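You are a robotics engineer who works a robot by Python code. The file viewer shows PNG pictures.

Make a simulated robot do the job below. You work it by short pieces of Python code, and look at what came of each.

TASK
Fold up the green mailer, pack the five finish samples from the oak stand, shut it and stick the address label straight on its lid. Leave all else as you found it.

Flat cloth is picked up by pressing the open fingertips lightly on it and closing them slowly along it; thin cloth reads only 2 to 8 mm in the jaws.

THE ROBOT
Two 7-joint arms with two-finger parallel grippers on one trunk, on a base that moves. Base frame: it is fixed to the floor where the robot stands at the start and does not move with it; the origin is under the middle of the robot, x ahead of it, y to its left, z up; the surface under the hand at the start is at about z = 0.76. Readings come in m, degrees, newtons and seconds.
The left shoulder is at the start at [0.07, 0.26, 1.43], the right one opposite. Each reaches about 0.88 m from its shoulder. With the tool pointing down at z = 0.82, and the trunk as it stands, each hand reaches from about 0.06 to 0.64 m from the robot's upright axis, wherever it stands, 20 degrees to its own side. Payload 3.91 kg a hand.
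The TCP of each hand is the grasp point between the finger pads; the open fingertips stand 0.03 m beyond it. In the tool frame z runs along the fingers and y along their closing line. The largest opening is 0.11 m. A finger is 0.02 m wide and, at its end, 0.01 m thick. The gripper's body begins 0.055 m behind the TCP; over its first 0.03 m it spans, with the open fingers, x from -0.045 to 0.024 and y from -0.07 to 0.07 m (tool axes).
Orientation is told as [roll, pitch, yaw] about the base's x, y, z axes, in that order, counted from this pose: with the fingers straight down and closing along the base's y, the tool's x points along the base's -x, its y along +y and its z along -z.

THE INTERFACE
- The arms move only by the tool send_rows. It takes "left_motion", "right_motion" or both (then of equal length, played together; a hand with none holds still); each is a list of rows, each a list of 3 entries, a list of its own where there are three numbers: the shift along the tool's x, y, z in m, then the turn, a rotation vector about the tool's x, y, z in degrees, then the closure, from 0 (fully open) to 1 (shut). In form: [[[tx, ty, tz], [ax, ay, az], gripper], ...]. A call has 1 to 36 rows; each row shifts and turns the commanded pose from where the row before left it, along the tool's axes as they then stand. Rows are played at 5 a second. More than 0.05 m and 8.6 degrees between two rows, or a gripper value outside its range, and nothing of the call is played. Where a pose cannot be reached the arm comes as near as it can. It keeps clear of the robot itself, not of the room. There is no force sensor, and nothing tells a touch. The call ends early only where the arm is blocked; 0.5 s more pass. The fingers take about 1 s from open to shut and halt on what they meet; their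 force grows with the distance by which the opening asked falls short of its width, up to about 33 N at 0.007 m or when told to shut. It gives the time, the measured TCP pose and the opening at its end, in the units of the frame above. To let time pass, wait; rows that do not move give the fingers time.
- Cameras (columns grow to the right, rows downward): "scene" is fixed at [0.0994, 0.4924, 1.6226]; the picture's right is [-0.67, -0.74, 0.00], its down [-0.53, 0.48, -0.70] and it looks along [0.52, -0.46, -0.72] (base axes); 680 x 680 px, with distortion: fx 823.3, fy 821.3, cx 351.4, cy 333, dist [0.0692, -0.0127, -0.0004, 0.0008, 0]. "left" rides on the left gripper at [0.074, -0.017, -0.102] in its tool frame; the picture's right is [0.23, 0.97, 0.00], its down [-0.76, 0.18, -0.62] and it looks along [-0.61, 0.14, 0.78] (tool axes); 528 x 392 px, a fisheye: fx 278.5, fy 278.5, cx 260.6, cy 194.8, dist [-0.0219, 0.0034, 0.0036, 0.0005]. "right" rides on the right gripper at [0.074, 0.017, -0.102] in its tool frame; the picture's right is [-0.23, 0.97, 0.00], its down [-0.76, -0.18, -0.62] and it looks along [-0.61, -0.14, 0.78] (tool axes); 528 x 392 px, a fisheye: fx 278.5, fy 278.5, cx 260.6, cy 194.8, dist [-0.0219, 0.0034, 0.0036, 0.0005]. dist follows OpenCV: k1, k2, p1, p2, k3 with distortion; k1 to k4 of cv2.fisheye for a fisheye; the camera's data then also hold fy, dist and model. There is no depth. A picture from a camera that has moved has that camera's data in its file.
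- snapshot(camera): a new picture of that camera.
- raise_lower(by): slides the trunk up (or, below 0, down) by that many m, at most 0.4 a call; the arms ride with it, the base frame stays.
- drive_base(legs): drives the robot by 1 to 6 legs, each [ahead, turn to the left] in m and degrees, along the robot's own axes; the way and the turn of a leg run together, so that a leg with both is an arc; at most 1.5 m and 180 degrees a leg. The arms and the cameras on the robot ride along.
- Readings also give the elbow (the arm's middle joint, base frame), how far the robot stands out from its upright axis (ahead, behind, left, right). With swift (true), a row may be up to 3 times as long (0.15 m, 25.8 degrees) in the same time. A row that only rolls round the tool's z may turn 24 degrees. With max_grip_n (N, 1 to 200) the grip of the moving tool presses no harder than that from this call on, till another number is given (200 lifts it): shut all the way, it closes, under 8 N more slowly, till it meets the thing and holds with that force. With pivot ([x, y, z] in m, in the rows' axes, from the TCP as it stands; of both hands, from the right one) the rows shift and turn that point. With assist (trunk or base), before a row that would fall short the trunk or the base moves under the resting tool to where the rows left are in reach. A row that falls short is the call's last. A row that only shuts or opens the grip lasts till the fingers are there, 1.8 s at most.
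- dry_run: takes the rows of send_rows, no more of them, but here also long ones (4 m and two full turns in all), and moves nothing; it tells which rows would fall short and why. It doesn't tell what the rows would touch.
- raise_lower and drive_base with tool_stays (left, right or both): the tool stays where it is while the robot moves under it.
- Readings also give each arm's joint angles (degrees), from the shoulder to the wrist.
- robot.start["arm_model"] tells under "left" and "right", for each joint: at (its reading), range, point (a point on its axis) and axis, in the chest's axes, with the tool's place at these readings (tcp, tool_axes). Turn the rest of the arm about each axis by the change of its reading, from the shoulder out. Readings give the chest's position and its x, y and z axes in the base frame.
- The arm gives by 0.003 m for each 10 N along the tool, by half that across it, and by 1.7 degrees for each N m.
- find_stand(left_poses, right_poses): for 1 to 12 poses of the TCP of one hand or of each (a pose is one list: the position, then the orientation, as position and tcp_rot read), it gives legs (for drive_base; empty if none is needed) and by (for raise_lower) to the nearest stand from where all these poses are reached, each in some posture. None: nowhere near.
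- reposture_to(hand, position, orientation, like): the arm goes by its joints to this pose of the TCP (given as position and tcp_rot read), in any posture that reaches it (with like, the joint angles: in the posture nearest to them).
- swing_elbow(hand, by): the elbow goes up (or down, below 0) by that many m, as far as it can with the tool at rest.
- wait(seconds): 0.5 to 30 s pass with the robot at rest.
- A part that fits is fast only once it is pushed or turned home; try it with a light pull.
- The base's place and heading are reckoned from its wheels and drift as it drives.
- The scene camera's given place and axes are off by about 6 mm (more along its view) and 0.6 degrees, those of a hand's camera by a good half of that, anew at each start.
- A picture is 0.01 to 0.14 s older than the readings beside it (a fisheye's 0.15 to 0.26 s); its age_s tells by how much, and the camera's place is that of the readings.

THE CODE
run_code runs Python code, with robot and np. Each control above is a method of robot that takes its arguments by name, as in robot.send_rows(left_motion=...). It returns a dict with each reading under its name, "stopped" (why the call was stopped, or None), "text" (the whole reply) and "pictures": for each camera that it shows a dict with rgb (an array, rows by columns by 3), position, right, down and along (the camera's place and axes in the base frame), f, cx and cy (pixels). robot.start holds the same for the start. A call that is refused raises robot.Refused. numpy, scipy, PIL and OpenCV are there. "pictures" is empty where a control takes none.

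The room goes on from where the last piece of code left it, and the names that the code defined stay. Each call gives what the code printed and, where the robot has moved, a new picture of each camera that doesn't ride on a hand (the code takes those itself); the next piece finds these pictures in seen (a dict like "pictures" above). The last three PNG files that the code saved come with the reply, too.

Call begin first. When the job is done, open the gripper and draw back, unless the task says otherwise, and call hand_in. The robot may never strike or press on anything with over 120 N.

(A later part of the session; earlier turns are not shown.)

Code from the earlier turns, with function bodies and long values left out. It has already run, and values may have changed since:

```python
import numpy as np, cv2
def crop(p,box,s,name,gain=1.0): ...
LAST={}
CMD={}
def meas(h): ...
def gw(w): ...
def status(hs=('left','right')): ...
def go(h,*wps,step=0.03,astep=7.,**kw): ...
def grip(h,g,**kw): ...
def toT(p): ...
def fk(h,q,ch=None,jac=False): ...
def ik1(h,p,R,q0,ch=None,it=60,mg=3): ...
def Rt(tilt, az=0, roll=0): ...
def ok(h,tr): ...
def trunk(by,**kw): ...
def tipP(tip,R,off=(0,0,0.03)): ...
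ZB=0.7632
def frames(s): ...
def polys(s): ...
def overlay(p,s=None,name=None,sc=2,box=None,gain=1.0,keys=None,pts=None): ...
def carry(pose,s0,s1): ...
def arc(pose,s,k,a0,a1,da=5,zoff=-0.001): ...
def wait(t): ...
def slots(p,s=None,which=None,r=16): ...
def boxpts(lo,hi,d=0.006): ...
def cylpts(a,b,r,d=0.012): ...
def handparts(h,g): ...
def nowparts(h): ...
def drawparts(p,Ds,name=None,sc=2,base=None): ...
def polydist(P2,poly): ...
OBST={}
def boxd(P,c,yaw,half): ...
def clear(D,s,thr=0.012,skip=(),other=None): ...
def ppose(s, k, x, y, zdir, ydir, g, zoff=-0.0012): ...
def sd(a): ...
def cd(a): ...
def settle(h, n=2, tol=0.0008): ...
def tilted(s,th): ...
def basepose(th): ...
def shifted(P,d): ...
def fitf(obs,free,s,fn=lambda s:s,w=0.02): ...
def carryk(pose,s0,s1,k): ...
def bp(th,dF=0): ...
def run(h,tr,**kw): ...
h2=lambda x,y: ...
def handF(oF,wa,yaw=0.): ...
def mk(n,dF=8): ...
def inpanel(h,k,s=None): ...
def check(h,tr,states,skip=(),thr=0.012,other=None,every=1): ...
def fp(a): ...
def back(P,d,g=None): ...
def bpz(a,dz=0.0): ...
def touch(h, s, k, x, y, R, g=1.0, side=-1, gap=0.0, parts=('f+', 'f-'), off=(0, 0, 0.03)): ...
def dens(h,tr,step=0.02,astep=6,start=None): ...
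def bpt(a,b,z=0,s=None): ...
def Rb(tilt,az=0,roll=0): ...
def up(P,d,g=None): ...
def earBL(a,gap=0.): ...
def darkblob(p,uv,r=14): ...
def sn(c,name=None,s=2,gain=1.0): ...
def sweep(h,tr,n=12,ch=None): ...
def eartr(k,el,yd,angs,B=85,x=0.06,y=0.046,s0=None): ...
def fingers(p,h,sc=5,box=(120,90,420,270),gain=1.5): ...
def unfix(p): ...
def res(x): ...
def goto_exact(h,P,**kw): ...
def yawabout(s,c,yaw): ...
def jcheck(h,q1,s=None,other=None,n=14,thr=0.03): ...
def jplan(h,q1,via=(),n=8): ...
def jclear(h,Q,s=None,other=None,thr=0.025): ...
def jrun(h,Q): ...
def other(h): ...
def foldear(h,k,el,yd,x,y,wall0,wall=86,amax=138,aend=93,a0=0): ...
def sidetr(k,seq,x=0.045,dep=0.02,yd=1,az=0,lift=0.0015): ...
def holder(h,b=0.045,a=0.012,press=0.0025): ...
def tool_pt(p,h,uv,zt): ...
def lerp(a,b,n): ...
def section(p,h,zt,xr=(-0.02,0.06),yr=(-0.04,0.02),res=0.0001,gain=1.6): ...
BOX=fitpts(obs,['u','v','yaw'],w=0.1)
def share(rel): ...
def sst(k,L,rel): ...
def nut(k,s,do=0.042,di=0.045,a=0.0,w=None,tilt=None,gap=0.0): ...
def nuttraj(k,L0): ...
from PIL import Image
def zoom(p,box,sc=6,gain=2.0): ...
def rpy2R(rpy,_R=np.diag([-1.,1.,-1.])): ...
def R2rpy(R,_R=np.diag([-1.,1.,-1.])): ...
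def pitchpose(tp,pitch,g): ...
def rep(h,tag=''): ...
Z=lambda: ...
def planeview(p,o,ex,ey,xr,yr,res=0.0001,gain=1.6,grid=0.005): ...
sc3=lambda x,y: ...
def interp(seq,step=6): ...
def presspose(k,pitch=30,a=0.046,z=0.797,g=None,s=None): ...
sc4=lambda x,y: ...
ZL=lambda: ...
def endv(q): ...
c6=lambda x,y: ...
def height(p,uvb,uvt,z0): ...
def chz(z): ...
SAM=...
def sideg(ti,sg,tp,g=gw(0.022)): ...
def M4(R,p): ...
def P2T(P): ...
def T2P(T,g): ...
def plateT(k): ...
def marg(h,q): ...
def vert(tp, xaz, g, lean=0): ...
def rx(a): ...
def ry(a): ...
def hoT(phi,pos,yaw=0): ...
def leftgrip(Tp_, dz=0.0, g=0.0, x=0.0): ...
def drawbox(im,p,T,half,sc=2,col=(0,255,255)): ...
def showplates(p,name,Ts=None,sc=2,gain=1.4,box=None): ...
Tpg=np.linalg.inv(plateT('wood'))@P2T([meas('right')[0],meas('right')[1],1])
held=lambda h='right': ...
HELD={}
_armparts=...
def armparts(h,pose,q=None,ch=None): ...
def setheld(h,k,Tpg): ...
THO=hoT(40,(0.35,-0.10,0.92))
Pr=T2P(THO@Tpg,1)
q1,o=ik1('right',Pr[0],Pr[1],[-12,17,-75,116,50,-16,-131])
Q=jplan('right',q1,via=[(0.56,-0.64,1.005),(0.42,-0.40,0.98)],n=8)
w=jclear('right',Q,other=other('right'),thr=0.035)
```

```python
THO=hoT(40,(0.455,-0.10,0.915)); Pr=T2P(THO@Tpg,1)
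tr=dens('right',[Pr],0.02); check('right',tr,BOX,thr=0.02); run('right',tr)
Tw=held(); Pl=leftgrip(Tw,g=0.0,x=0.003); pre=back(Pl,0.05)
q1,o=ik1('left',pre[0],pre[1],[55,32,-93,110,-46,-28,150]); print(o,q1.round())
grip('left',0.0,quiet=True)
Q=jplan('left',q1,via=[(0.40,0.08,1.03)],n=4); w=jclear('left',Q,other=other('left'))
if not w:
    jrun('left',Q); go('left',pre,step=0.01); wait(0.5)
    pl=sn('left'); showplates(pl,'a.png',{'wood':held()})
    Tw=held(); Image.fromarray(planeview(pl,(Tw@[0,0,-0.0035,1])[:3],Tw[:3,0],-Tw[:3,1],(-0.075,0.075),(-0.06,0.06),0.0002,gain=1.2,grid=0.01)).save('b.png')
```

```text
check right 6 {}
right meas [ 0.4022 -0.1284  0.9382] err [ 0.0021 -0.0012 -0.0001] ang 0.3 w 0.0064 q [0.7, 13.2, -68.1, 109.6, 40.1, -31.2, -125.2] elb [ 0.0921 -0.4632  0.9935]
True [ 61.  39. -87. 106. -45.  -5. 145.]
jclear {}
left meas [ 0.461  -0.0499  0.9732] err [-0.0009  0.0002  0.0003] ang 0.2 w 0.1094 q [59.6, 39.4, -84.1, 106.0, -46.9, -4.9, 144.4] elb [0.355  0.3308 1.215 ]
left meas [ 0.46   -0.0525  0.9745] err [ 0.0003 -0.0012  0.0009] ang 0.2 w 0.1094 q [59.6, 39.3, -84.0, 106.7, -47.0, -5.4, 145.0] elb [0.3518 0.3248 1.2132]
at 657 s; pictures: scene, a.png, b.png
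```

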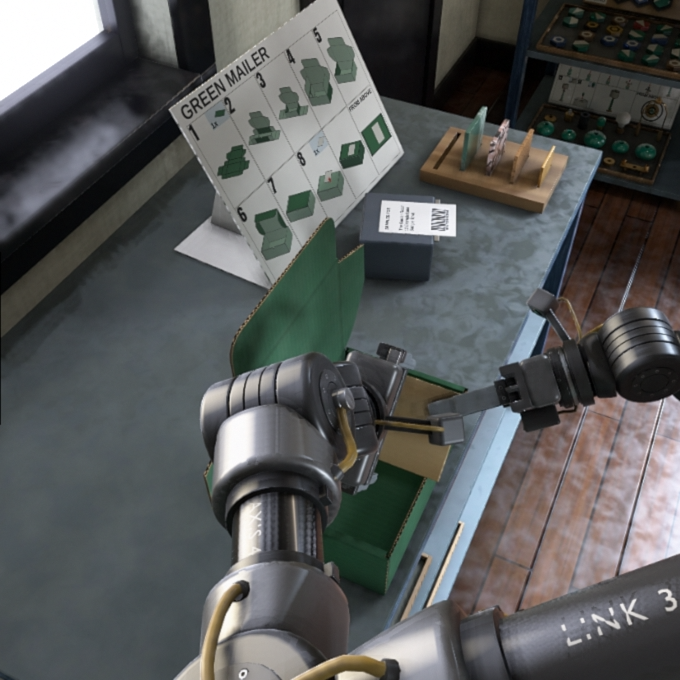

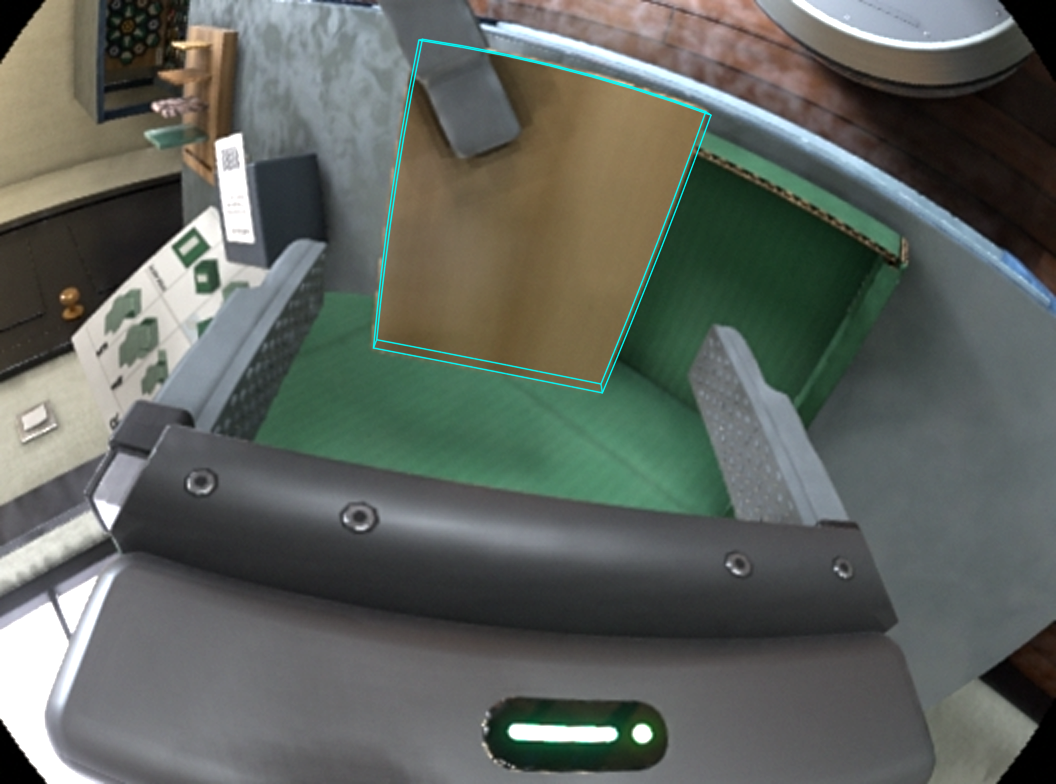

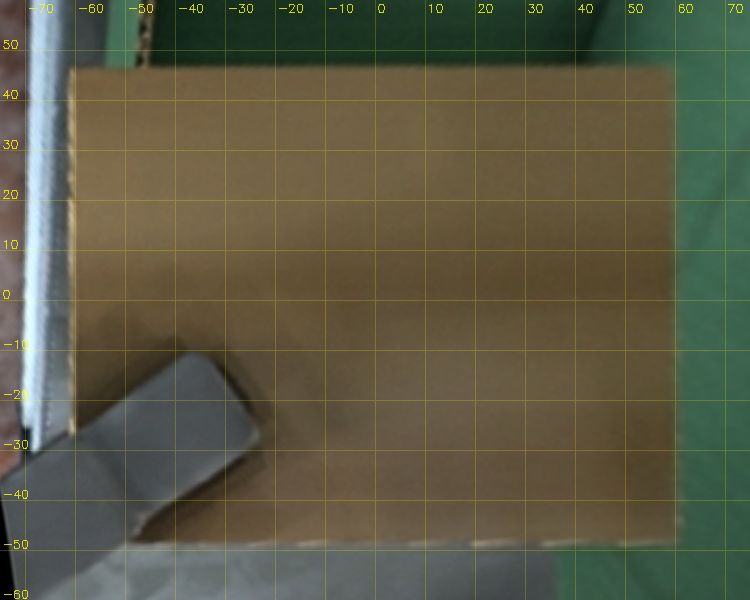

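```python
SAM['wood'].update(t=0.007,h=0.095)
Tw=held()@M4(np.eye(3),[0,0.001,0])
Pl=leftgrip(Tw,dz=0.0008,g=0.0,x=0.002)
run('left',dens('left',[Pl],0.008)); settle('left'); rep('left')
grip('left',gw(0.10),quiet=True); grip('left',1.0,quiet=True,max_grip_n=25); wait(0.6); rep('left'); rep('right')
pl=sn('left','a.png',gain=1.3)
```

```text
left meas [ 0.4587 -0.084   0.9347] err [-0.0003  0.001  -0.0006] ang 0.4 w 0.1094 q [55.8, 33.8, -85.1, 100.5, -44.2, -7.7, 141.4] elb [0.3561 0.2944 1.1852]
left left over [ 0.2 -1.3 -0.2]
 [ 0.4593 -0.1058  0.9123] [ 0.4  0.1 -0.2] ang 0.4 0.1094
 [ 0.459  -0.1054  0.9122] [ 0.1  0.2 -0.1] ang 0.3 0.094
 [ 0.4262 -0.1154  0.9275] [ 1.6 -1.6  0.3] ang 0.1 0.0064
at 662 s; pictures: scene, a.png
```

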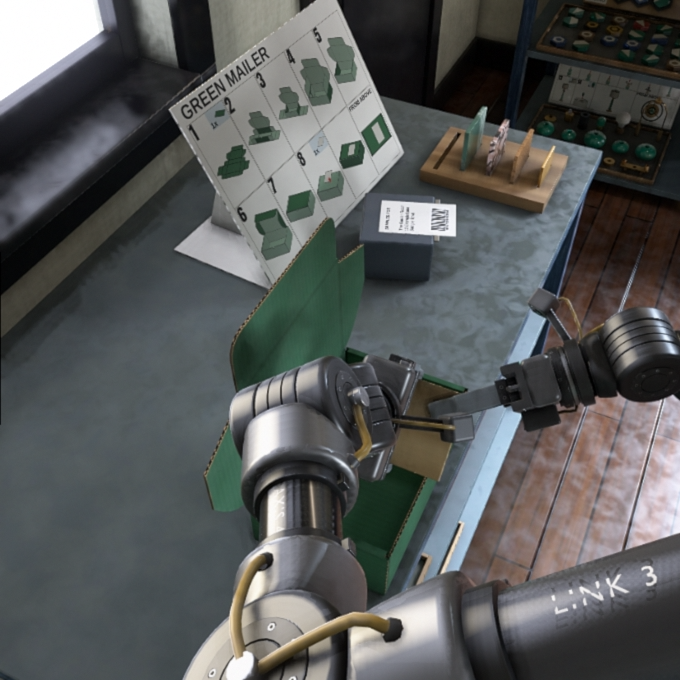

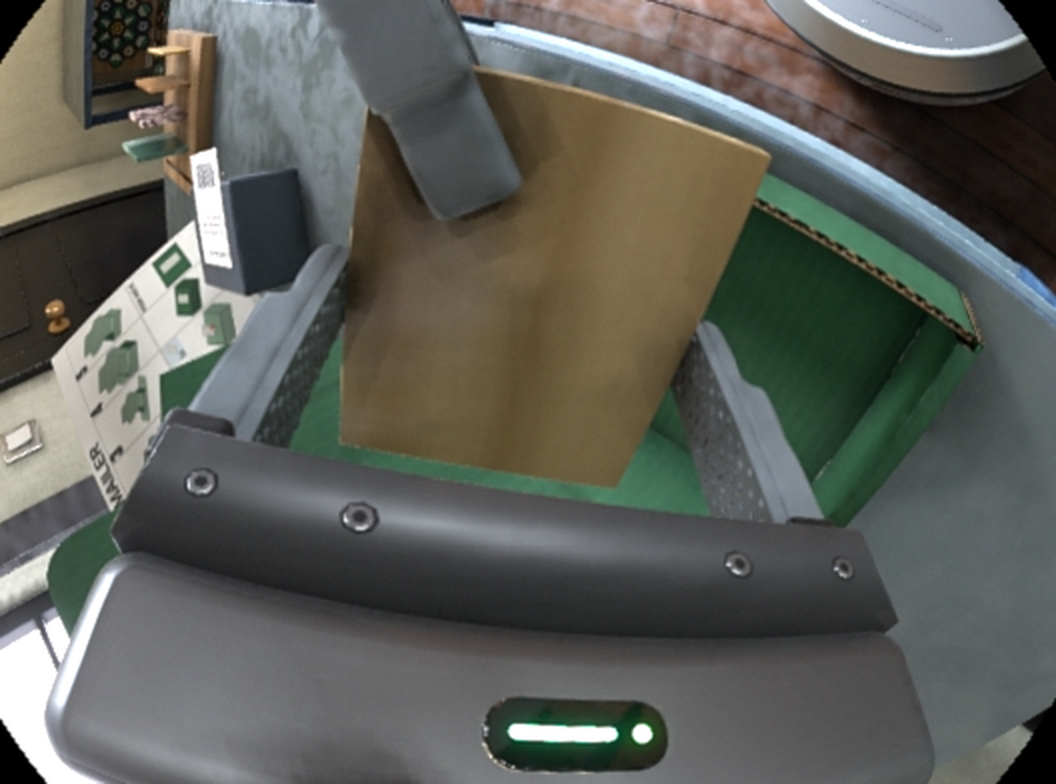

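```python
TpgL=np.linalg.inv(Tw)@P2T([*meas('left'),1]); setheld('left','wood',TpgL); HELD.pop('right')
grip('right',gw(0.03),quiet=True); wait(0.5)
run('right',dens('right',[back(CMD['right'],0.06),shifted(back(CMD['right'],0.07),(0,-0.15,0.02))],0.02))
pl=sn('left'); heldL=lambda:P2T([*meas('left'),1])@np.linalg.inv(TpgL)
showplates(pl,'a.png',{'wood':heldL()})
ps=sn('scene')
Tpl=M4(frames(BOX)['base'][:3,:3]@np.diag([1,-1,-1.]),bpt(0.003,0.043,0.0035+0.001)); PL=T2P(Tpl@TpgL,1)
tr=dens('left',[up(PL,0.105),up(PL,0.012)],0.015,5); qs=check('left',tr,BOX,other=other('left')); print(qs[-1][0].round(),ok('left',tr))
overlay(pl,BOX,'b.png',gain=1.4)
```

```text
right meas [ 0.3426 -0.3112  0.9843] err [-0.0003 -0.0031  0.0001] ang 0.2 w 0.0303 q [-7.4, 45.0, -66.3, 133.4, 40.4, -27.1, -115.8] elb [ 0.0451 -0.6556  1.0861]
check left 16 {('w5', 'tuck'): (7, 14), ('f+', 'base'): (12, 15), ('f-', 'base'): (12, 15)}
[  61.    6. -103.   62.  -62.  -18.  146.] True
at 666 s; pictures: scene, a.png, b.png
```

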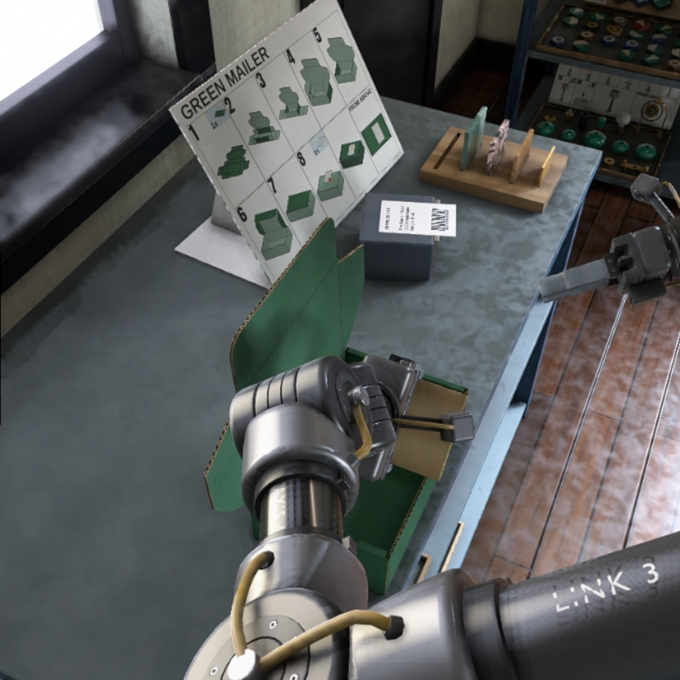

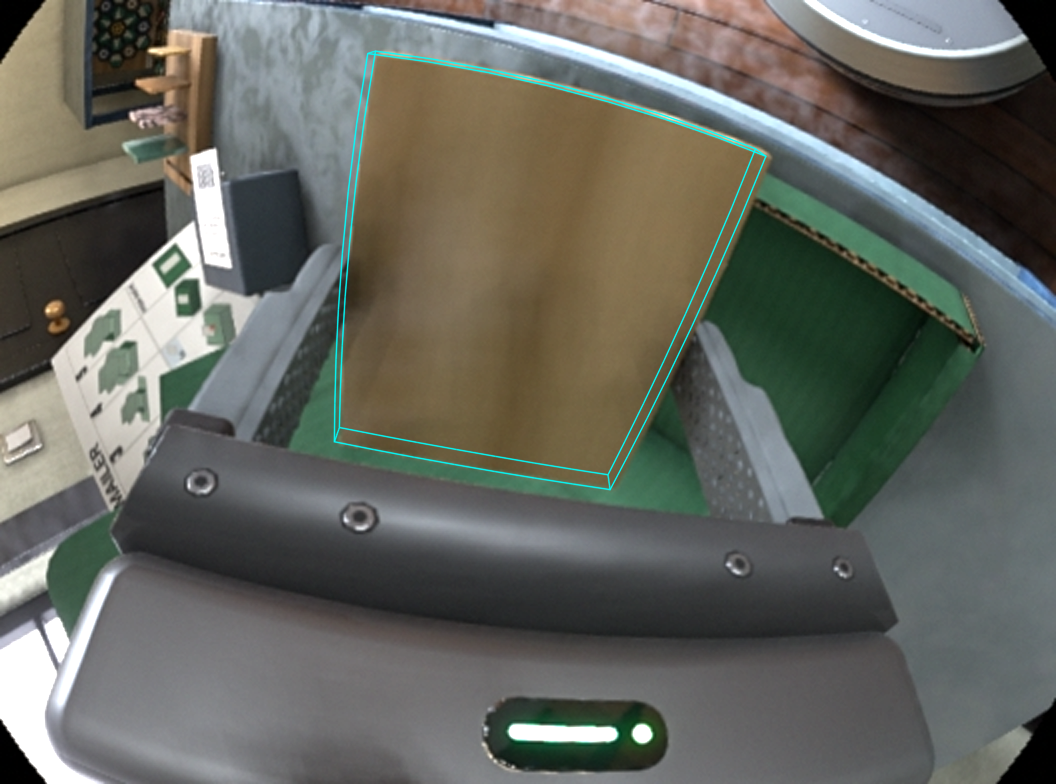

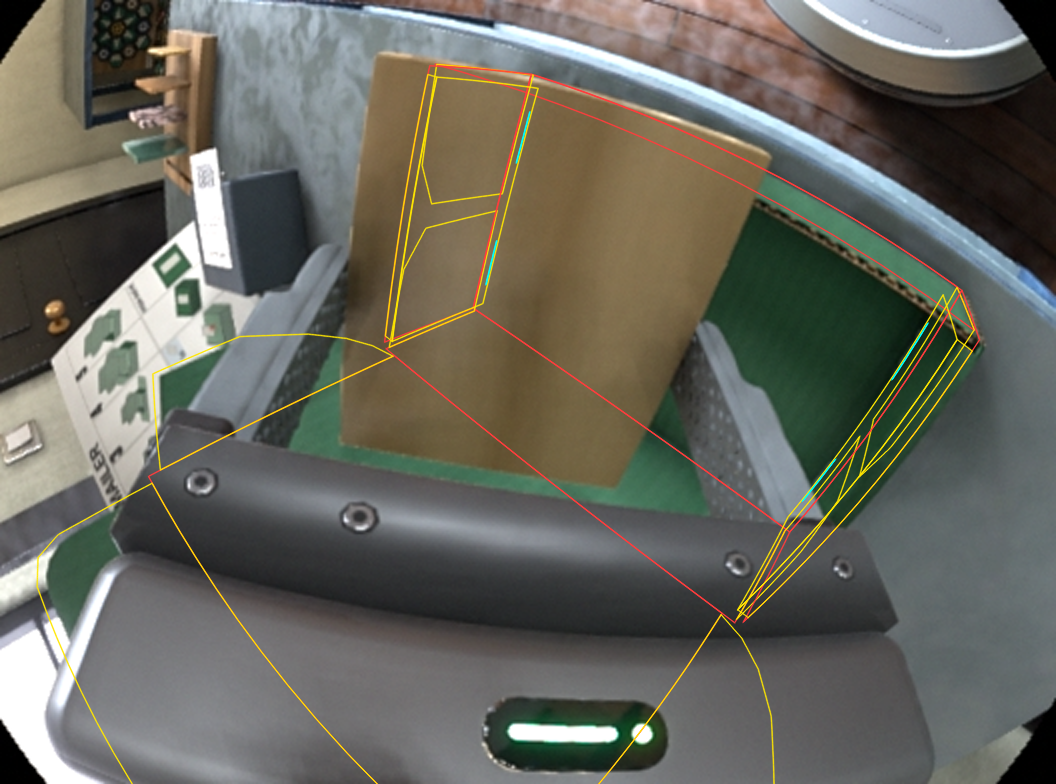

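```python
Tpl=M4(frames(BOX)['base'][:3,:3]@np.diag([1,-1,-1.]),bpt(0.0,0.043,0.0035+0.001)); PL=T2P(Tpl@TpgL,1)
tr=dens('left',[up(PL,0.105)],0.015,5); run('left',tr); wait(0.5)
pl=sn('left'); overlay(pl,BOX,'a.png',gain=1.4)
tr=dens('left',[up(PL,0.012)],0.012,5); check('left',tr,BOX); run('left',tr); wait(0.5); rep('left')
pl=sn('left'); overlay(pl,BOX,'b.png',gain=1.6)
```

```text
left meas [ 0.498  -0.0694  0.898 ] err [-0.0009 -0.0016 -0.0001] ang 0.2 w 0.094 q [68.7, 9.9, -98.1, 79.4, -74.5, -18.7, 159.2] elb [0.4331 0.1436 1.2327]
check left 8 {('w5', 'tuck'): (10, 6), ('f+', 'base'): (12, 7), ('f-', 'base'): (12, 7)}
left meas [ 0.4985 -0.0664  0.8048] err [-0.0004  0.0015 -0.0003] ang 0.2 w 0.094 q [60.3, 6.3, -101.9, 62.8, -62.7, -19.6, 145.5] elb [0.4081 0.1184 1.1791]
 [ 0.4983 -0.0664  0.7747] [-0.6  1.3 -0.4] ang 0.2 0.094
at 671 s; pictures: scene, a.png, b.png
```

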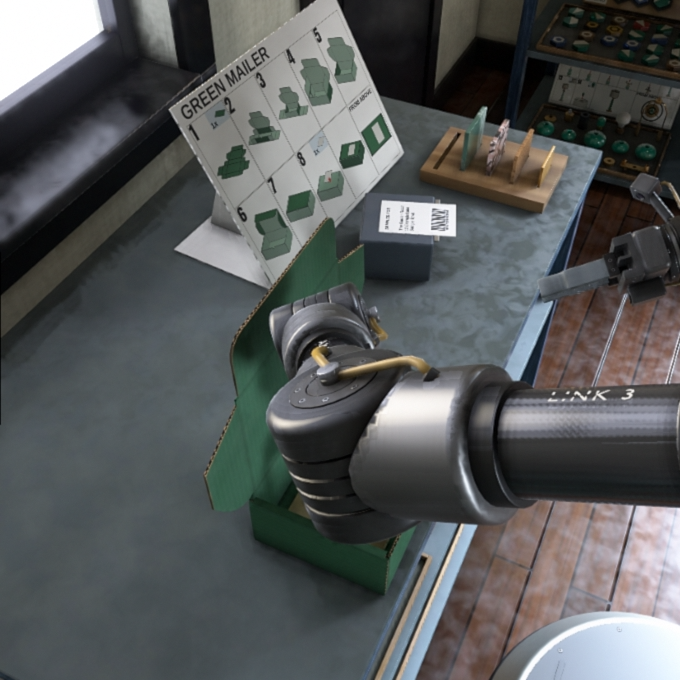

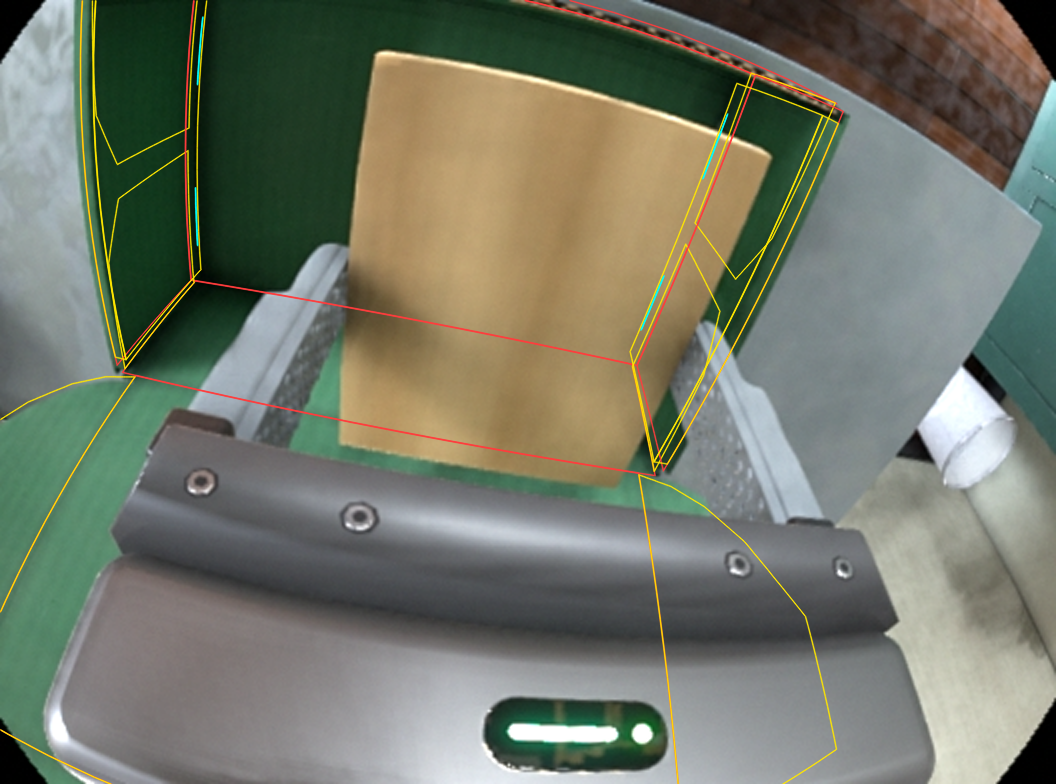

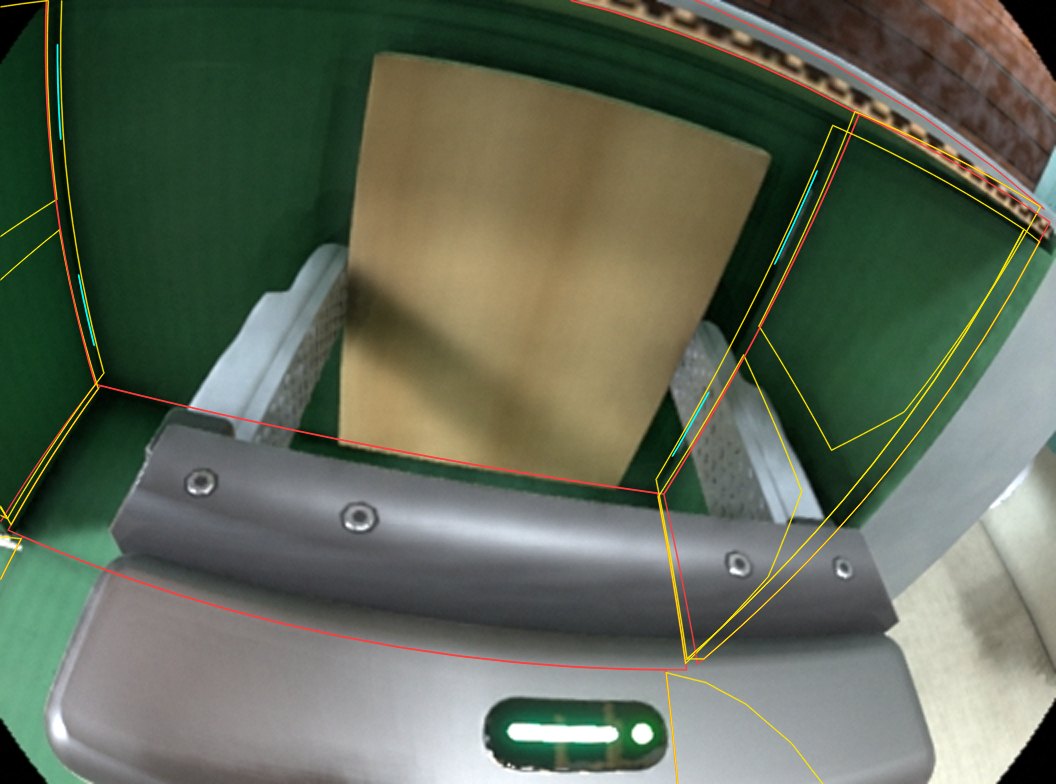

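```python
go('left',up(PL,-0.0008),step=0.003,quiet=True); wait(0.5); rep('left')
grip('left',gw(0.103),quiet=True,max_grip_n=200); wait(0.6); rep('left'); HELD.pop('left')
PLACED={'wood':Tpl@M4(np.eye(3),[0,0,0.001])}
P=CMD['left']
tr=dens('left',[up(P,0.02),shifted(P,(-0.01,0,0.11))],0.015); run('left',tr); wait(0.5)
pl=sn('left'); showplates(pl,'a.png',PLACED)
Rl=Rt(35,-90,-90+180) 
Pk=[tipP(np.array((0.40,0.17,0.98)),Rt(40,-70,-90)),None,0]
tr=dens('left',[shifted(CMD['left'],(-0.06,0.06,0.03))],0.03)
Ppark=leftgrip(hoT(40,(0.40,0.16,0.97)))
tr=dens('left',[Ppark],0.03); check('left',tr,BOX,thr=0.02); run('left',tr)
```

```text
[ 0.4985 -0.0662  0.7632] [-0.5  1.6  0.9] ang 0.1 0.094
 [ 0.4992 -0.0687  0.763 ] [ 0.3 -0.9  0.7] ang 0.1 0.1031
left meas [ 0.4892 -0.0676  0.9031] err [0.0003 0.0002 0.0008] ang 0.1 w 0.1031 q [68.9, 10.8, -97.6, 82.9, -75.7, -19.4, 161.8] elb [0.4306 0.1475 1.2328]
check left 10 {}
left meas [0.4017 0.1786 0.9901] err [ 0.0017  0.0013 -0.0006] ang 0.2 w 0.1099 q [56.4, 71.3, -83.4, 110.6, -46.3, 14.5, 125.2] elb [0.2109 0.4584 1.2909]
at 680 s; pictures: scene, a.png
```

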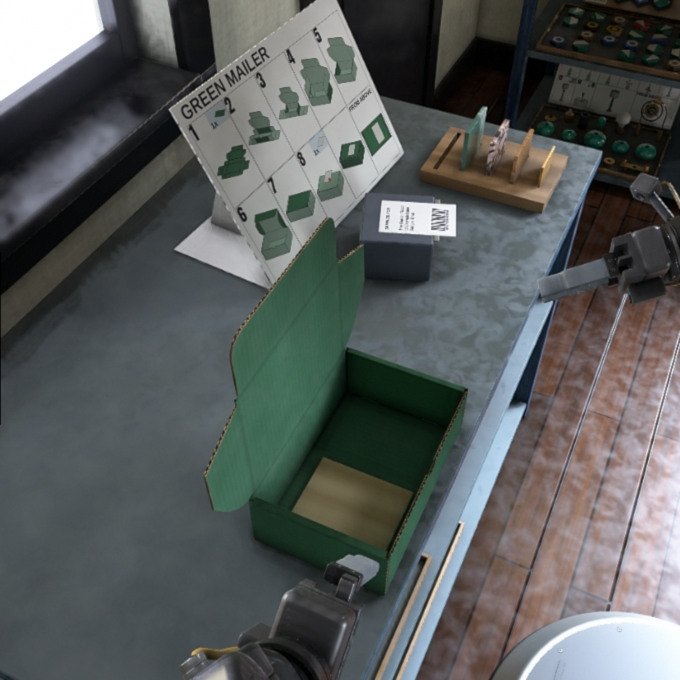

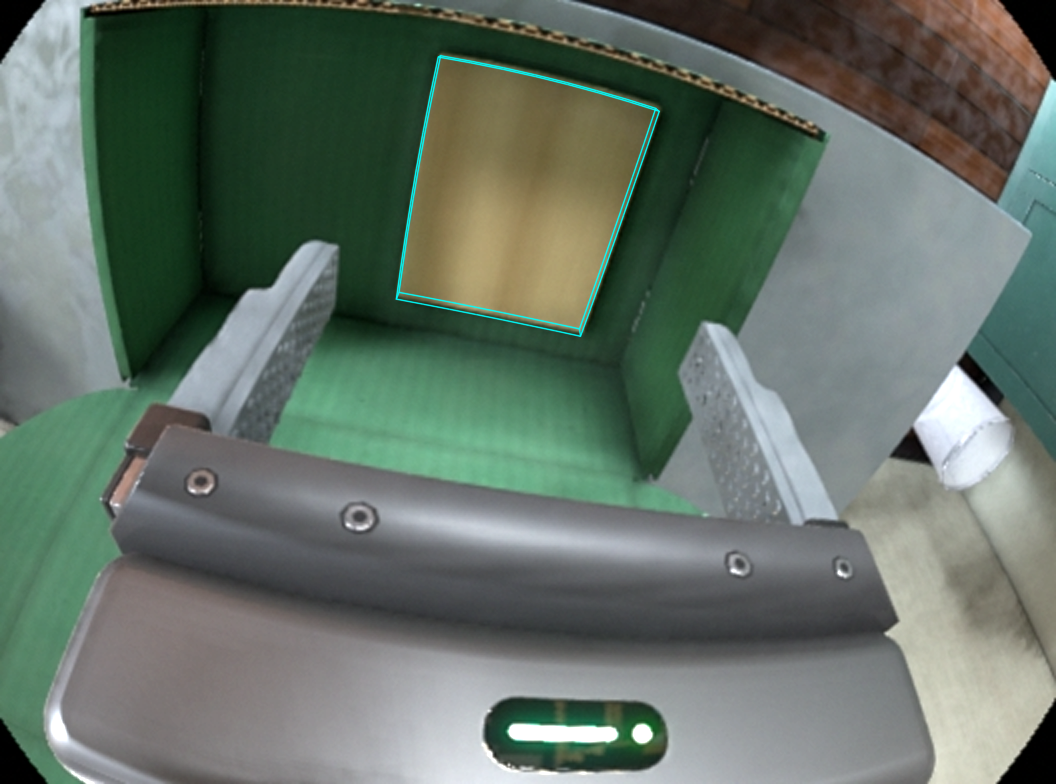

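```python
SAM['green'].update(t=0.0075); SAM['terr'].update(t=0.008)
ZG={'brass':0.800,'cork':0.804,'terr':0.817,'green':0.821}; DEL={'brass':0.002,'cork':0.0008,'terr':0.0,'green':0.0}
def pickpose(k,be=12):
    s=SAM[k]; R=Rt(90-be,0,0); return [tipP(np.array([s['u']+s['t']/2+DEL[k],s['v'],ZG[k]]),R),R,gw(min(0.11,s['w']+0.022))]
SPOT={'brass':(0.0,0.043,0.007),'cork':(0.0,0.043,0.010),'terr':(0.0,-0.054,0.0),'green':(0.0,-0.055,0.008)}
def placeT(k): a,b,z=SPOT[k]; return M4(frames(BOX)['base'][:3,:3]@np.diag([-1,-1,1.]),bpt(a,b,z+SAM[k]['t']/2))
for z in (1.30,1.33):
  for k in ('brass','cork','terr','green'):
    G=pickpose(k); Tg=np.linalg.inv(plateT(k))@P2T(G); PL=T2P(placeT(k)@Tg,G[2])
    qa,oa=ik1('right',G[0],G[1],[0,55,-30,65,20,20,-115],chz(z)); qb,ob=ik1('right',PL[0],PL[1],[58,7,-105,70,-45,-13,53],chz(z)); qc,oc=ik1('right',up(PL,0.11)[0],PL[1],qb,chz(z))
    keep={x:OBST.pop(x) for x in ('brass','cork','terr','green') if x in OBST and SAM[x]['u']<=SAM[k]['u']}
    print(z,k,oa,qa.round(),ob,qb.round(),oc,qc.round()); print('    ',clear(armparts('right',G,qa,chz(z)),BOX,0.012),clear(armparts('right',PL,qb,chz(z)),BOX,0.012))
    OBST.update(keep)
```

```text
1.3 brass True [ -10.   52.  -27.   60.   29.   27. -114.] True [  66.   -6. -102.   60.  -59.  -11.   62.] True [ 75.  -3. -93.  75. -72. -11.  75.]
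     [('f+', 'stand', 8), ('f-', 'stand', 8)] [('f+', 'base', 3), ('f+', 'table', 6), ('f-', 'base', 3), ('f-', 'table', 6)]
1.3 cork True [  -2.   51.  -29.   56.   24.   26. -115.] True [  66.   -7. -101.   60.  -60.  -11.   63.] True [ 75.  -4. -93.  75. -72. -11.  75.]
     [] [('f+', 'base', 7), ('f+', 'table', 10), ('f-', 'base', 7), ('f-', 'table', 10), ('body', 'lid', 11)]
1.3 terr True [   5.   50.  -31.   53.   19.   25. -117.] True [  66.    9. -102.   75.  -57.  -13.   61.] True [ 76.  12. -95.  90. -69. -11.  74.]
     [('body', 'stand', 10)] [('f+', 'base', -1), ('f+', 'table', 1), ('f-', 'base', -1), ('f-', 'table', 1), ('body', 'R1', 10), ('body', 'R2', 9)]
1.3 green True [  14.   48.  -34.   45.   14.   27. -119.] True [  67.    9. -102.   76.  -58.  -13.   62.] True [ 76.  12. -95.  91. -70. -11.  75.]
     [] [('f+', 'base', 6), ('f+', 'table', 9), ('f-', 'base', 6), ('f-', 'table', 9), ('body', 'F', 12), ('body', 'R2', 12), ('body', 'lid', 11)]
1.33 brass True [  -5.   47.  -28.   50.   28.   33. -115.] True [  63.   -8. -104.   53.  -56.  -10.   59.] True [ 72.  -4. -96.  72. -68. -12.  72.]
     [('f+', 'stand', 8), ('f-', 'stand', 8)] [('f+', 'base', 3), ('f+', 'table', 6), ('f-', 'base', 3), ('f-', 'table', 6)]
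1.33 cork True [   2.   46.  -30.   45.   23.   33. -117.] True [  63.   -9. -103.   54.  -56.  -10.   59.] True [ 73.  -4. -95.  72. -69. -12.  72.]
     [] [('f+', 'base', 7), ('f+', 'table', 10), ('f-', 'base', 7), ('f-', 'table', 10), ('body', 'lid', 11)]
1.33 terr True [   9.   45.  -32.   42.   19.   32. -118.] True [  64.    8. -104.   70.  -54.  -12.   58.] True [ 73.  12. -97.  86. -66. -12.  71.]
     [('body', 'stand', 10)] [('f+', 'base', -1), ('f+', 'table', 1), ('f-', 'base', -1), ('f-', 'table', 1), ('body', 'R1', 10), ('body', 'R2', 9)]
1.33 green True [  19.   42.  -35.   31.   14.   36. -121.] True [  64.    8. -104.   71.  -55.  -13.   59.] True [ 74.  12. -97.  87. -67. -12.  72.]
     [] [('f+', 'base', 6), ('f+', 'table', 9), ('f-', 'base', 6), ('f-', 'table', 9), ('body', 'F', 12), ('body', 'R2', 12), ('body', 'lid', 11)]
at 680 s; pictures: none, as the robot has not moved
```

```python
trunk(-0.07)
def topre(k,via=((0.36,-0.55,0.95),(0.36,-0.75,0.92)),n=6):
    G=pickpose(k); pre=up(back(G,0.05),0.01)
    grip('right',G[2],quiet=True)
    q1,o=ik1('right',pre[0],pre[1],[-10,55,-30,65,28,25,-114]); assert o
    Q=jplan('right',q1,via=via,n=n); w=jclear('right',Q,other=other('right'))
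    return G,pre,Q,w
G,pre,Q,w=topre('brass',via=((0.35,-0.55,0.92),(0.36,-0.75,0.88)),n=5)
for q in Q: P,R_,_=fk('right',q); print(q.round(),toT(P).round(3),toT(R_[:,2]).round(2))
if not w:
    jrun('right',Q); go('right',pre,step=0.01,quiet=True); wait(0.5); rep('right')
    p=sn('right'); showplates(p,'a.png',sc=3,box=(130,0,420,260))
```

```text
chest [ 0.0079 -0.1467  1.3032]
jclear {}
[ -17.   57.  -57.  130.   45.  -14. -115.] [ 0.346 -0.421  0.917] [ 0.9   0.32 -0.3 ]
[ -27.   66.  -47.  121.   50.   -0. -114.] [ 0.349 -0.531  0.92 ] [ 0.95  0.23 -0.21]
[ -33.   68.  -38.  104.   53.   11. -113.] [ 0.354 -0.637  0.903] [ 0.97  0.18 -0.15]
[ -33.   65.  -29.   85.   49.   19. -112.] [ 0.36  -0.743  0.881] [ 0.98  0.11 -0.16]
[ -21.   56.  -25.   68.   36.   24. -111.] [ 0.391 -0.792  0.827] [ 0.98  0.   -0.21]
right meas [ 0.3907 -0.7908  0.823 ] err [ 0.0003  0.0003 -0.0004] ang 0.2 w 0.0924 q [-20.8, 56.0, -26.7, 67.4, 37.4, 24.0, -110.3] elb [ 0.019  -0.7142  1.0805]
 [ 0.4189 -0.7921  0.8208] [-1.8 -0.3  0.3] ang 0.2 0.0924
at 689 s; pictures: scene, a.png
```

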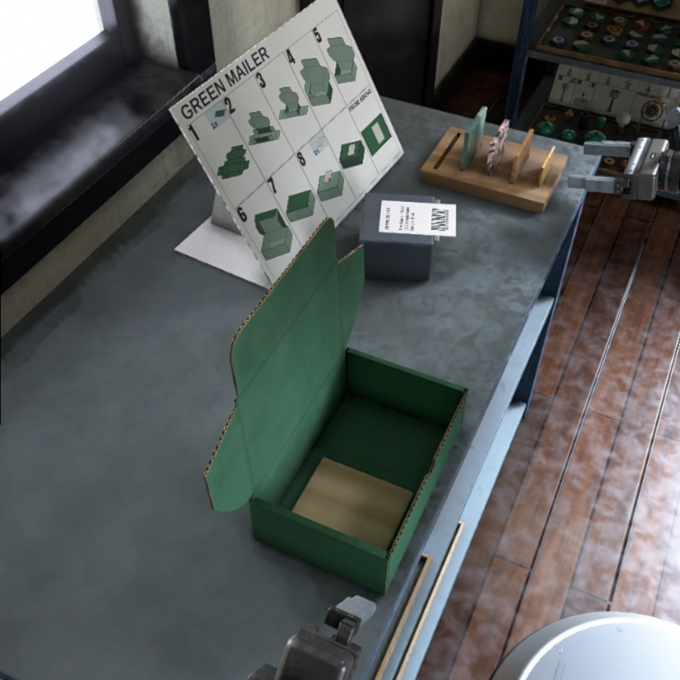

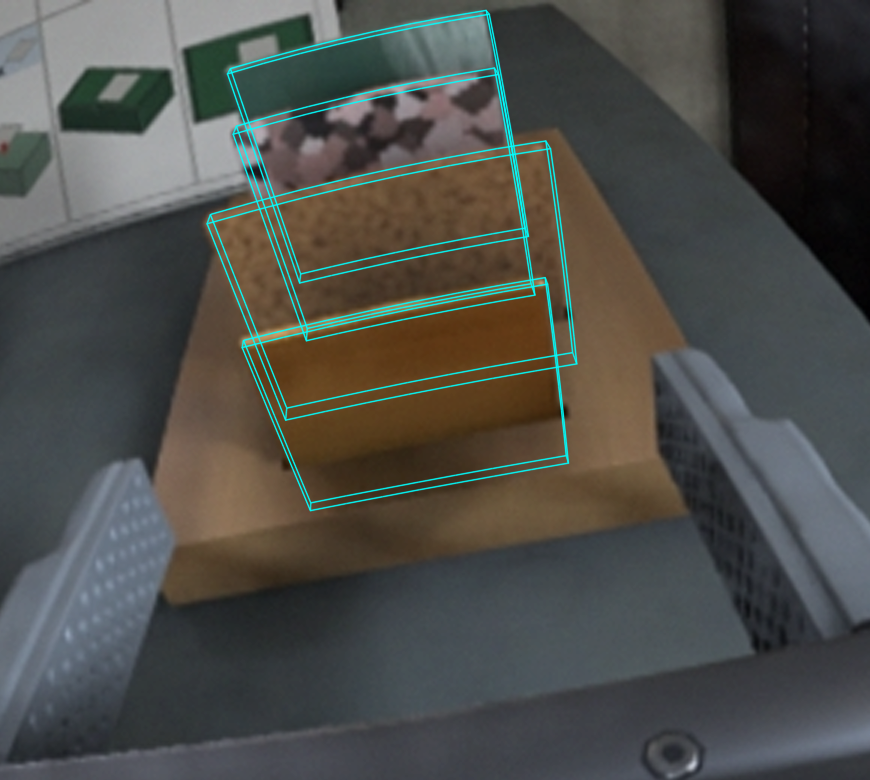

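```python
run('right',dens('right',[back(G,0.025),G],0.008)); settle('right'); rep('right')
p=sn('right'); showplates(p,'a.png',{'brass':plateT('brass')},sc=3,box=(110,20,420,280))
ps=sn('scene'); crop(ps,(480,110,640,220),6,'b.png')
```

```text
right meas [ 0.4408 -0.7914  0.8073] err [0.0007 0.0003 0.0011] ang 0.3 w 0.0924 q [-9.4, 52.5, -29.8, 58.9, 31.0, 26.2, -112.3] elb [ 0.0576 -0.7003  1.0596]
right left over [-0.4 -0.4 -0.5]
 [ 0.4691 -0.7922  0.7995] [ 0.3 -0.1  0.5] ang 0.2 0.0924
at 692 s; pictures: scene, a.png, b.png
```

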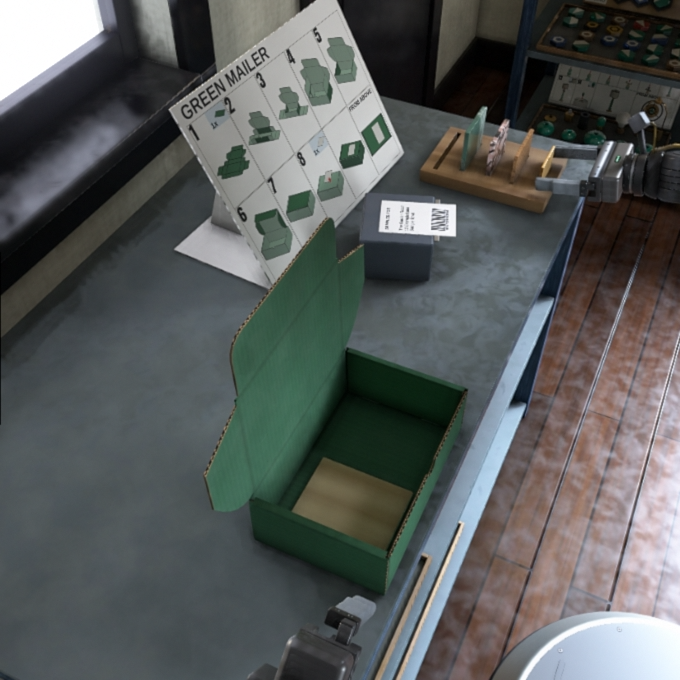

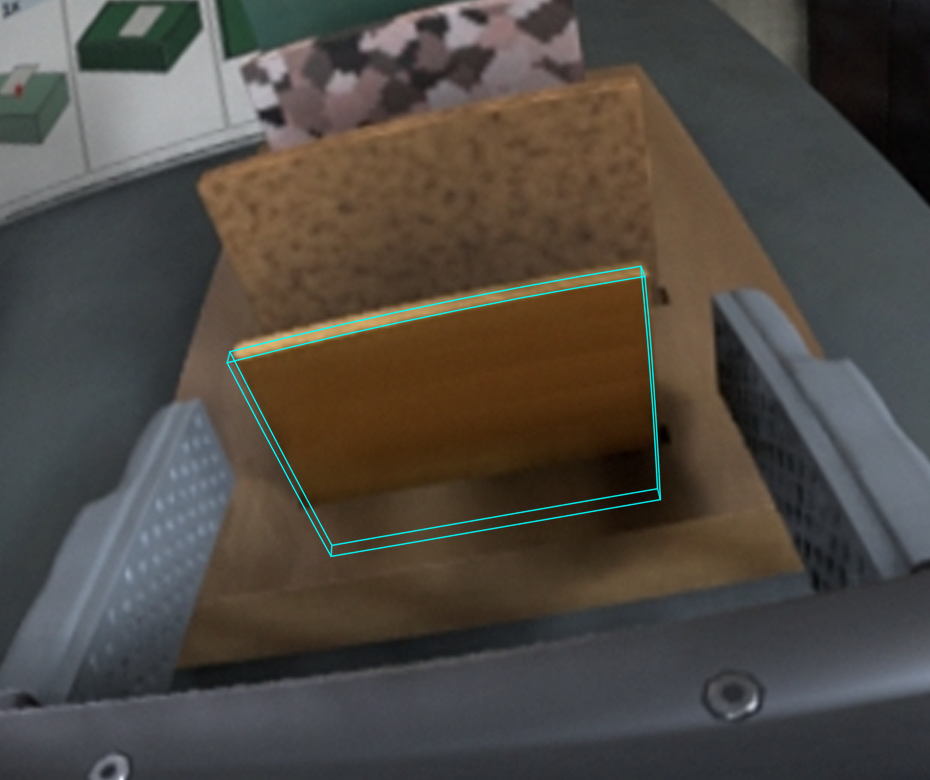

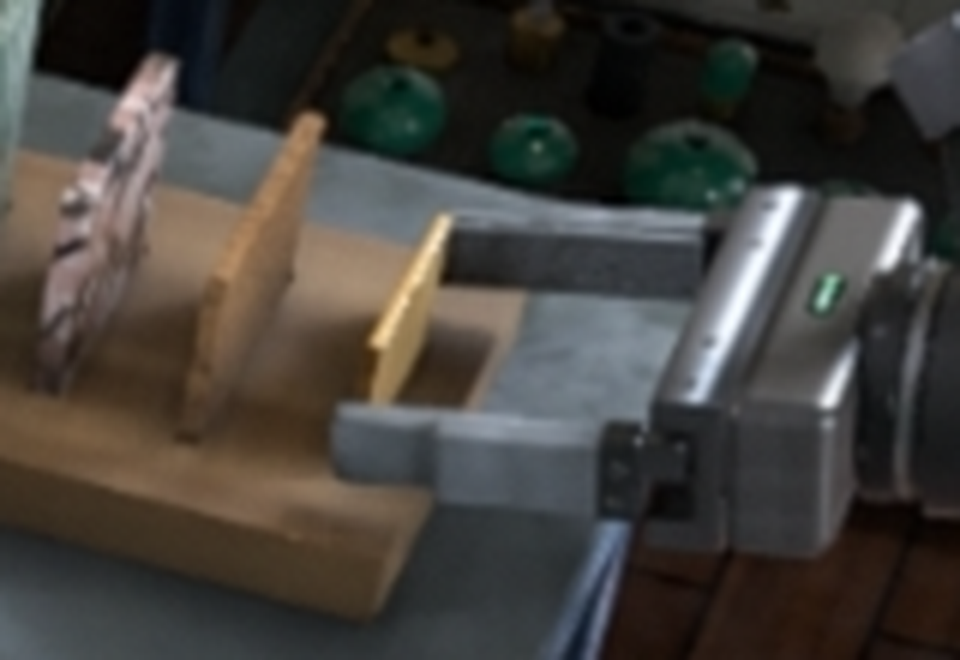

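```python
def take(k,adv=0.001):
    global Tpg
    if adv: go('right',shifted(CMD['right'],(adv,0,0)),quiet=True)
    grip('right',gw(SAM[k]['w']+0.006),quiet=True); grip('right',1.0,quiet=True,max_grip_n=25); wait(0.6); rep('right','grip')
    if abs(LAST['right_gripper_width']-SAM[k]['w'])>0.006: raise RuntimeError('width')
    Tpg=np.linalg.inv(plateT(k))@P2T([*meas('right'),1]); OBST.pop(k,None); setheld('right',k,Tpg)
    run('right',dens('right',[up(CMD['right'],0.028)],0.005),quiet=True); wait(0.5); rep('right','lift')
    p=sn('right'); showplates(p,'a.png',{k:held()},sc=3,box=(110,20,420,280))
take('brass')
```

```text
grip [ 0.4711 -0.7903  0.7965] [ 1.2  1.7 -2.5] ang 0.1 0.0698
lift [ 0.471  -0.7907  0.8271] [1.2 1.3 0.1] ang 0.1 0.0698
at 696 s; pictures: scene, a.png
```

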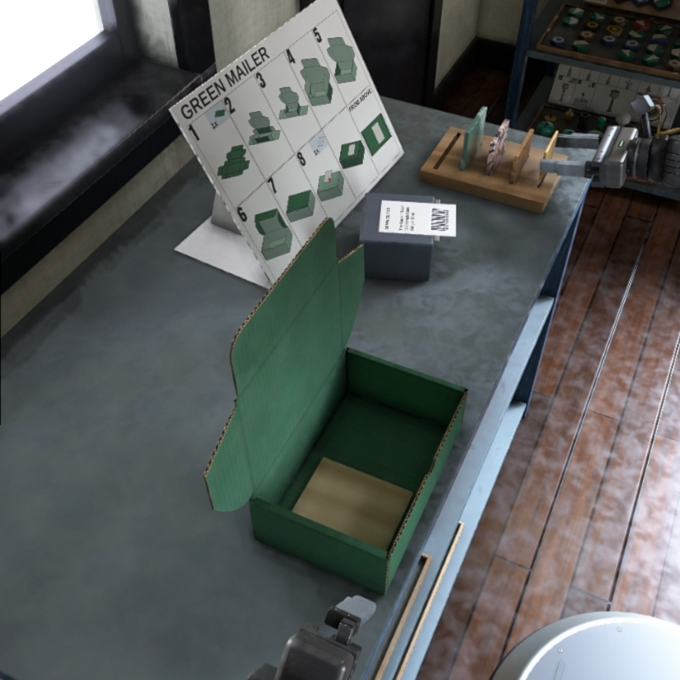

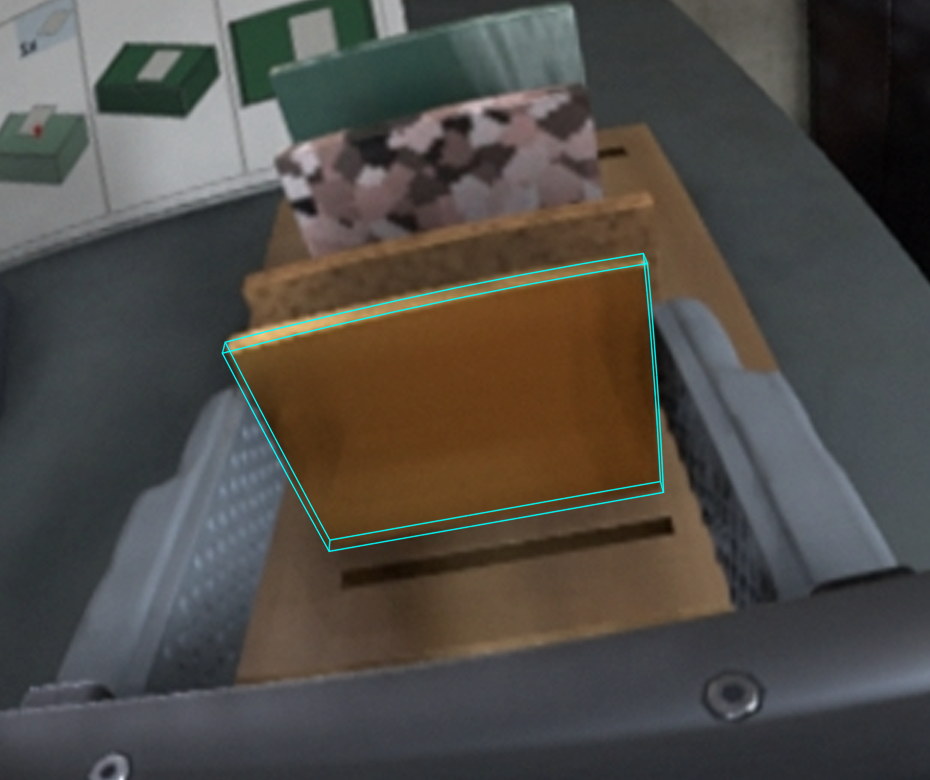

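```python
def lowest(P): return min(armparts('right',P)[x][:,2].min() for x in ('f+','f-','load'))
def plan_carry(k,via=((0.47,-0.58,0.97),(0.47,-0.30,0.96))):
    PL=T2P(placeT(k)@Tpg,1); PL=up(PL,(ZB+SPOT[k][2])-lowest(PL))
    A=shifted(PL,(-0.008,0,0.125))
    q1,o=ik1('right',A[0],A[1],[72,0,-95,78,-68,-11,72]); assert o
    Q=jplan('right',q1,via=via,n=8); w=jclear('right',Q,other=other('right'),thr=0.02)
    return PL,A,Q,w
run('right',dens('right',[shifted(CMD['right'],(0.0,0.02,0.10))],0.025),quiet=True); status(['right'])
PL,A,Q,w=plan_carry('brass')
for q in Q: P,R_,_=fk('right',q); print(q.round(),toT(P).round(3),toT(R_[:,2]).round(2))
print('gap under plate',(P2T(PL)@np.linalg.inv(Tpg))[2,3]-0.0015-ZB-0.007)
```

```text
right meas [ 0.4411 -0.7723  0.9325] err [ 0.0006 -0.0002 -0.0007] ang 0.2 w 0.0698 q [-27.9, 72.4, -23.4, 90.3, 38.4, 4.9, -107.4] elb [ 0.0388 -0.7638  1.1764]
jclear {}
[-24.  76. -28.  98.  34.   9. -84.] [ 0.453 -0.69   0.949] [ 0.95  0.24 -0.22]
[-11.  79. -35. 106.  18.  12. -61.] [ 0.466 -0.607  0.965] [ 0.83  0.47 -0.3 ]
[  5.  76. -42. 111.  -1.  11. -38.] [ 0.47  -0.519  0.968] [ 0.66  0.65 -0.36]
[ 24.  68. -50. 112. -21.  10. -15.] [ 0.47  -0.428  0.965] [ 0.44  0.79 -0.43]
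[ 42.  55. -60. 110. -41.   8.   8.] [ 0.47  -0.338  0.961] [ 0.17  0.82 -0.54]
[ 59.  38. -72. 103. -59.   4.  32.] [ 0.475 -0.25   0.952] [-0.07  0.69 -0.72]
[ 71.  17. -83.  91. -70.  -2.  55.] [ 0.482 -0.163  0.94 ] [-0.14  0.43 -0.89]
[ 77.  -3. -93.  78. -73. -10.  78.] [ 0.49  -0.077  0.927] [-0.    0.21 -0.98]
gap under plate 0.005630895024069999
at 698 s; pictures: scene
```

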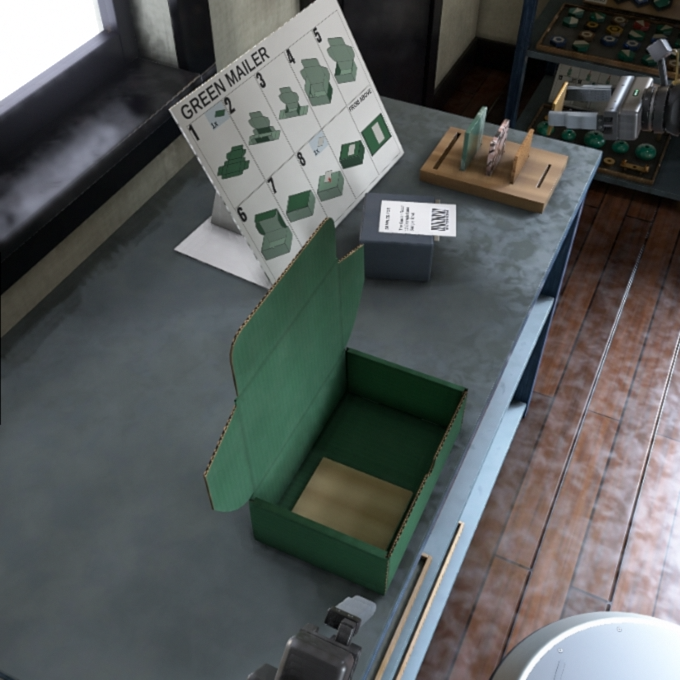

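```python
def deliver(k,PL,A,Q):
    jrun('right',Q); go('right',A,step=0.01,quiet=True)
    tr=dens('right',[up(PL,0.09),up(PL,0.008)],0.015); check('right',tr,BOX,thr=0.008); run('right',tr,quiet=True); wait(0.5); rep('right','above')
    p=sn('right'); showplates(p,'a.png',dict(PLACED,**{k:held()}),gain=1.8)
deliver('brass',PL,A,Q)
```

```text
right meas [ 0.4913 -0.0776  0.9275] err [-0.0005  0.0008 -0.0004] ang 0.3 w 0.0698 q [76.0, -3.0, -91.3, 78.0, -74.4, -11.1, 77.4] elb [ 0.4424 -0.3595  1.207 ]
check right 9 {}
above [ 0.4981 -0.071   0.7786] [-0.1 -0.  -1.7] ang 0.3 0.0698
at 712 s; pictures: scene, a.png
```

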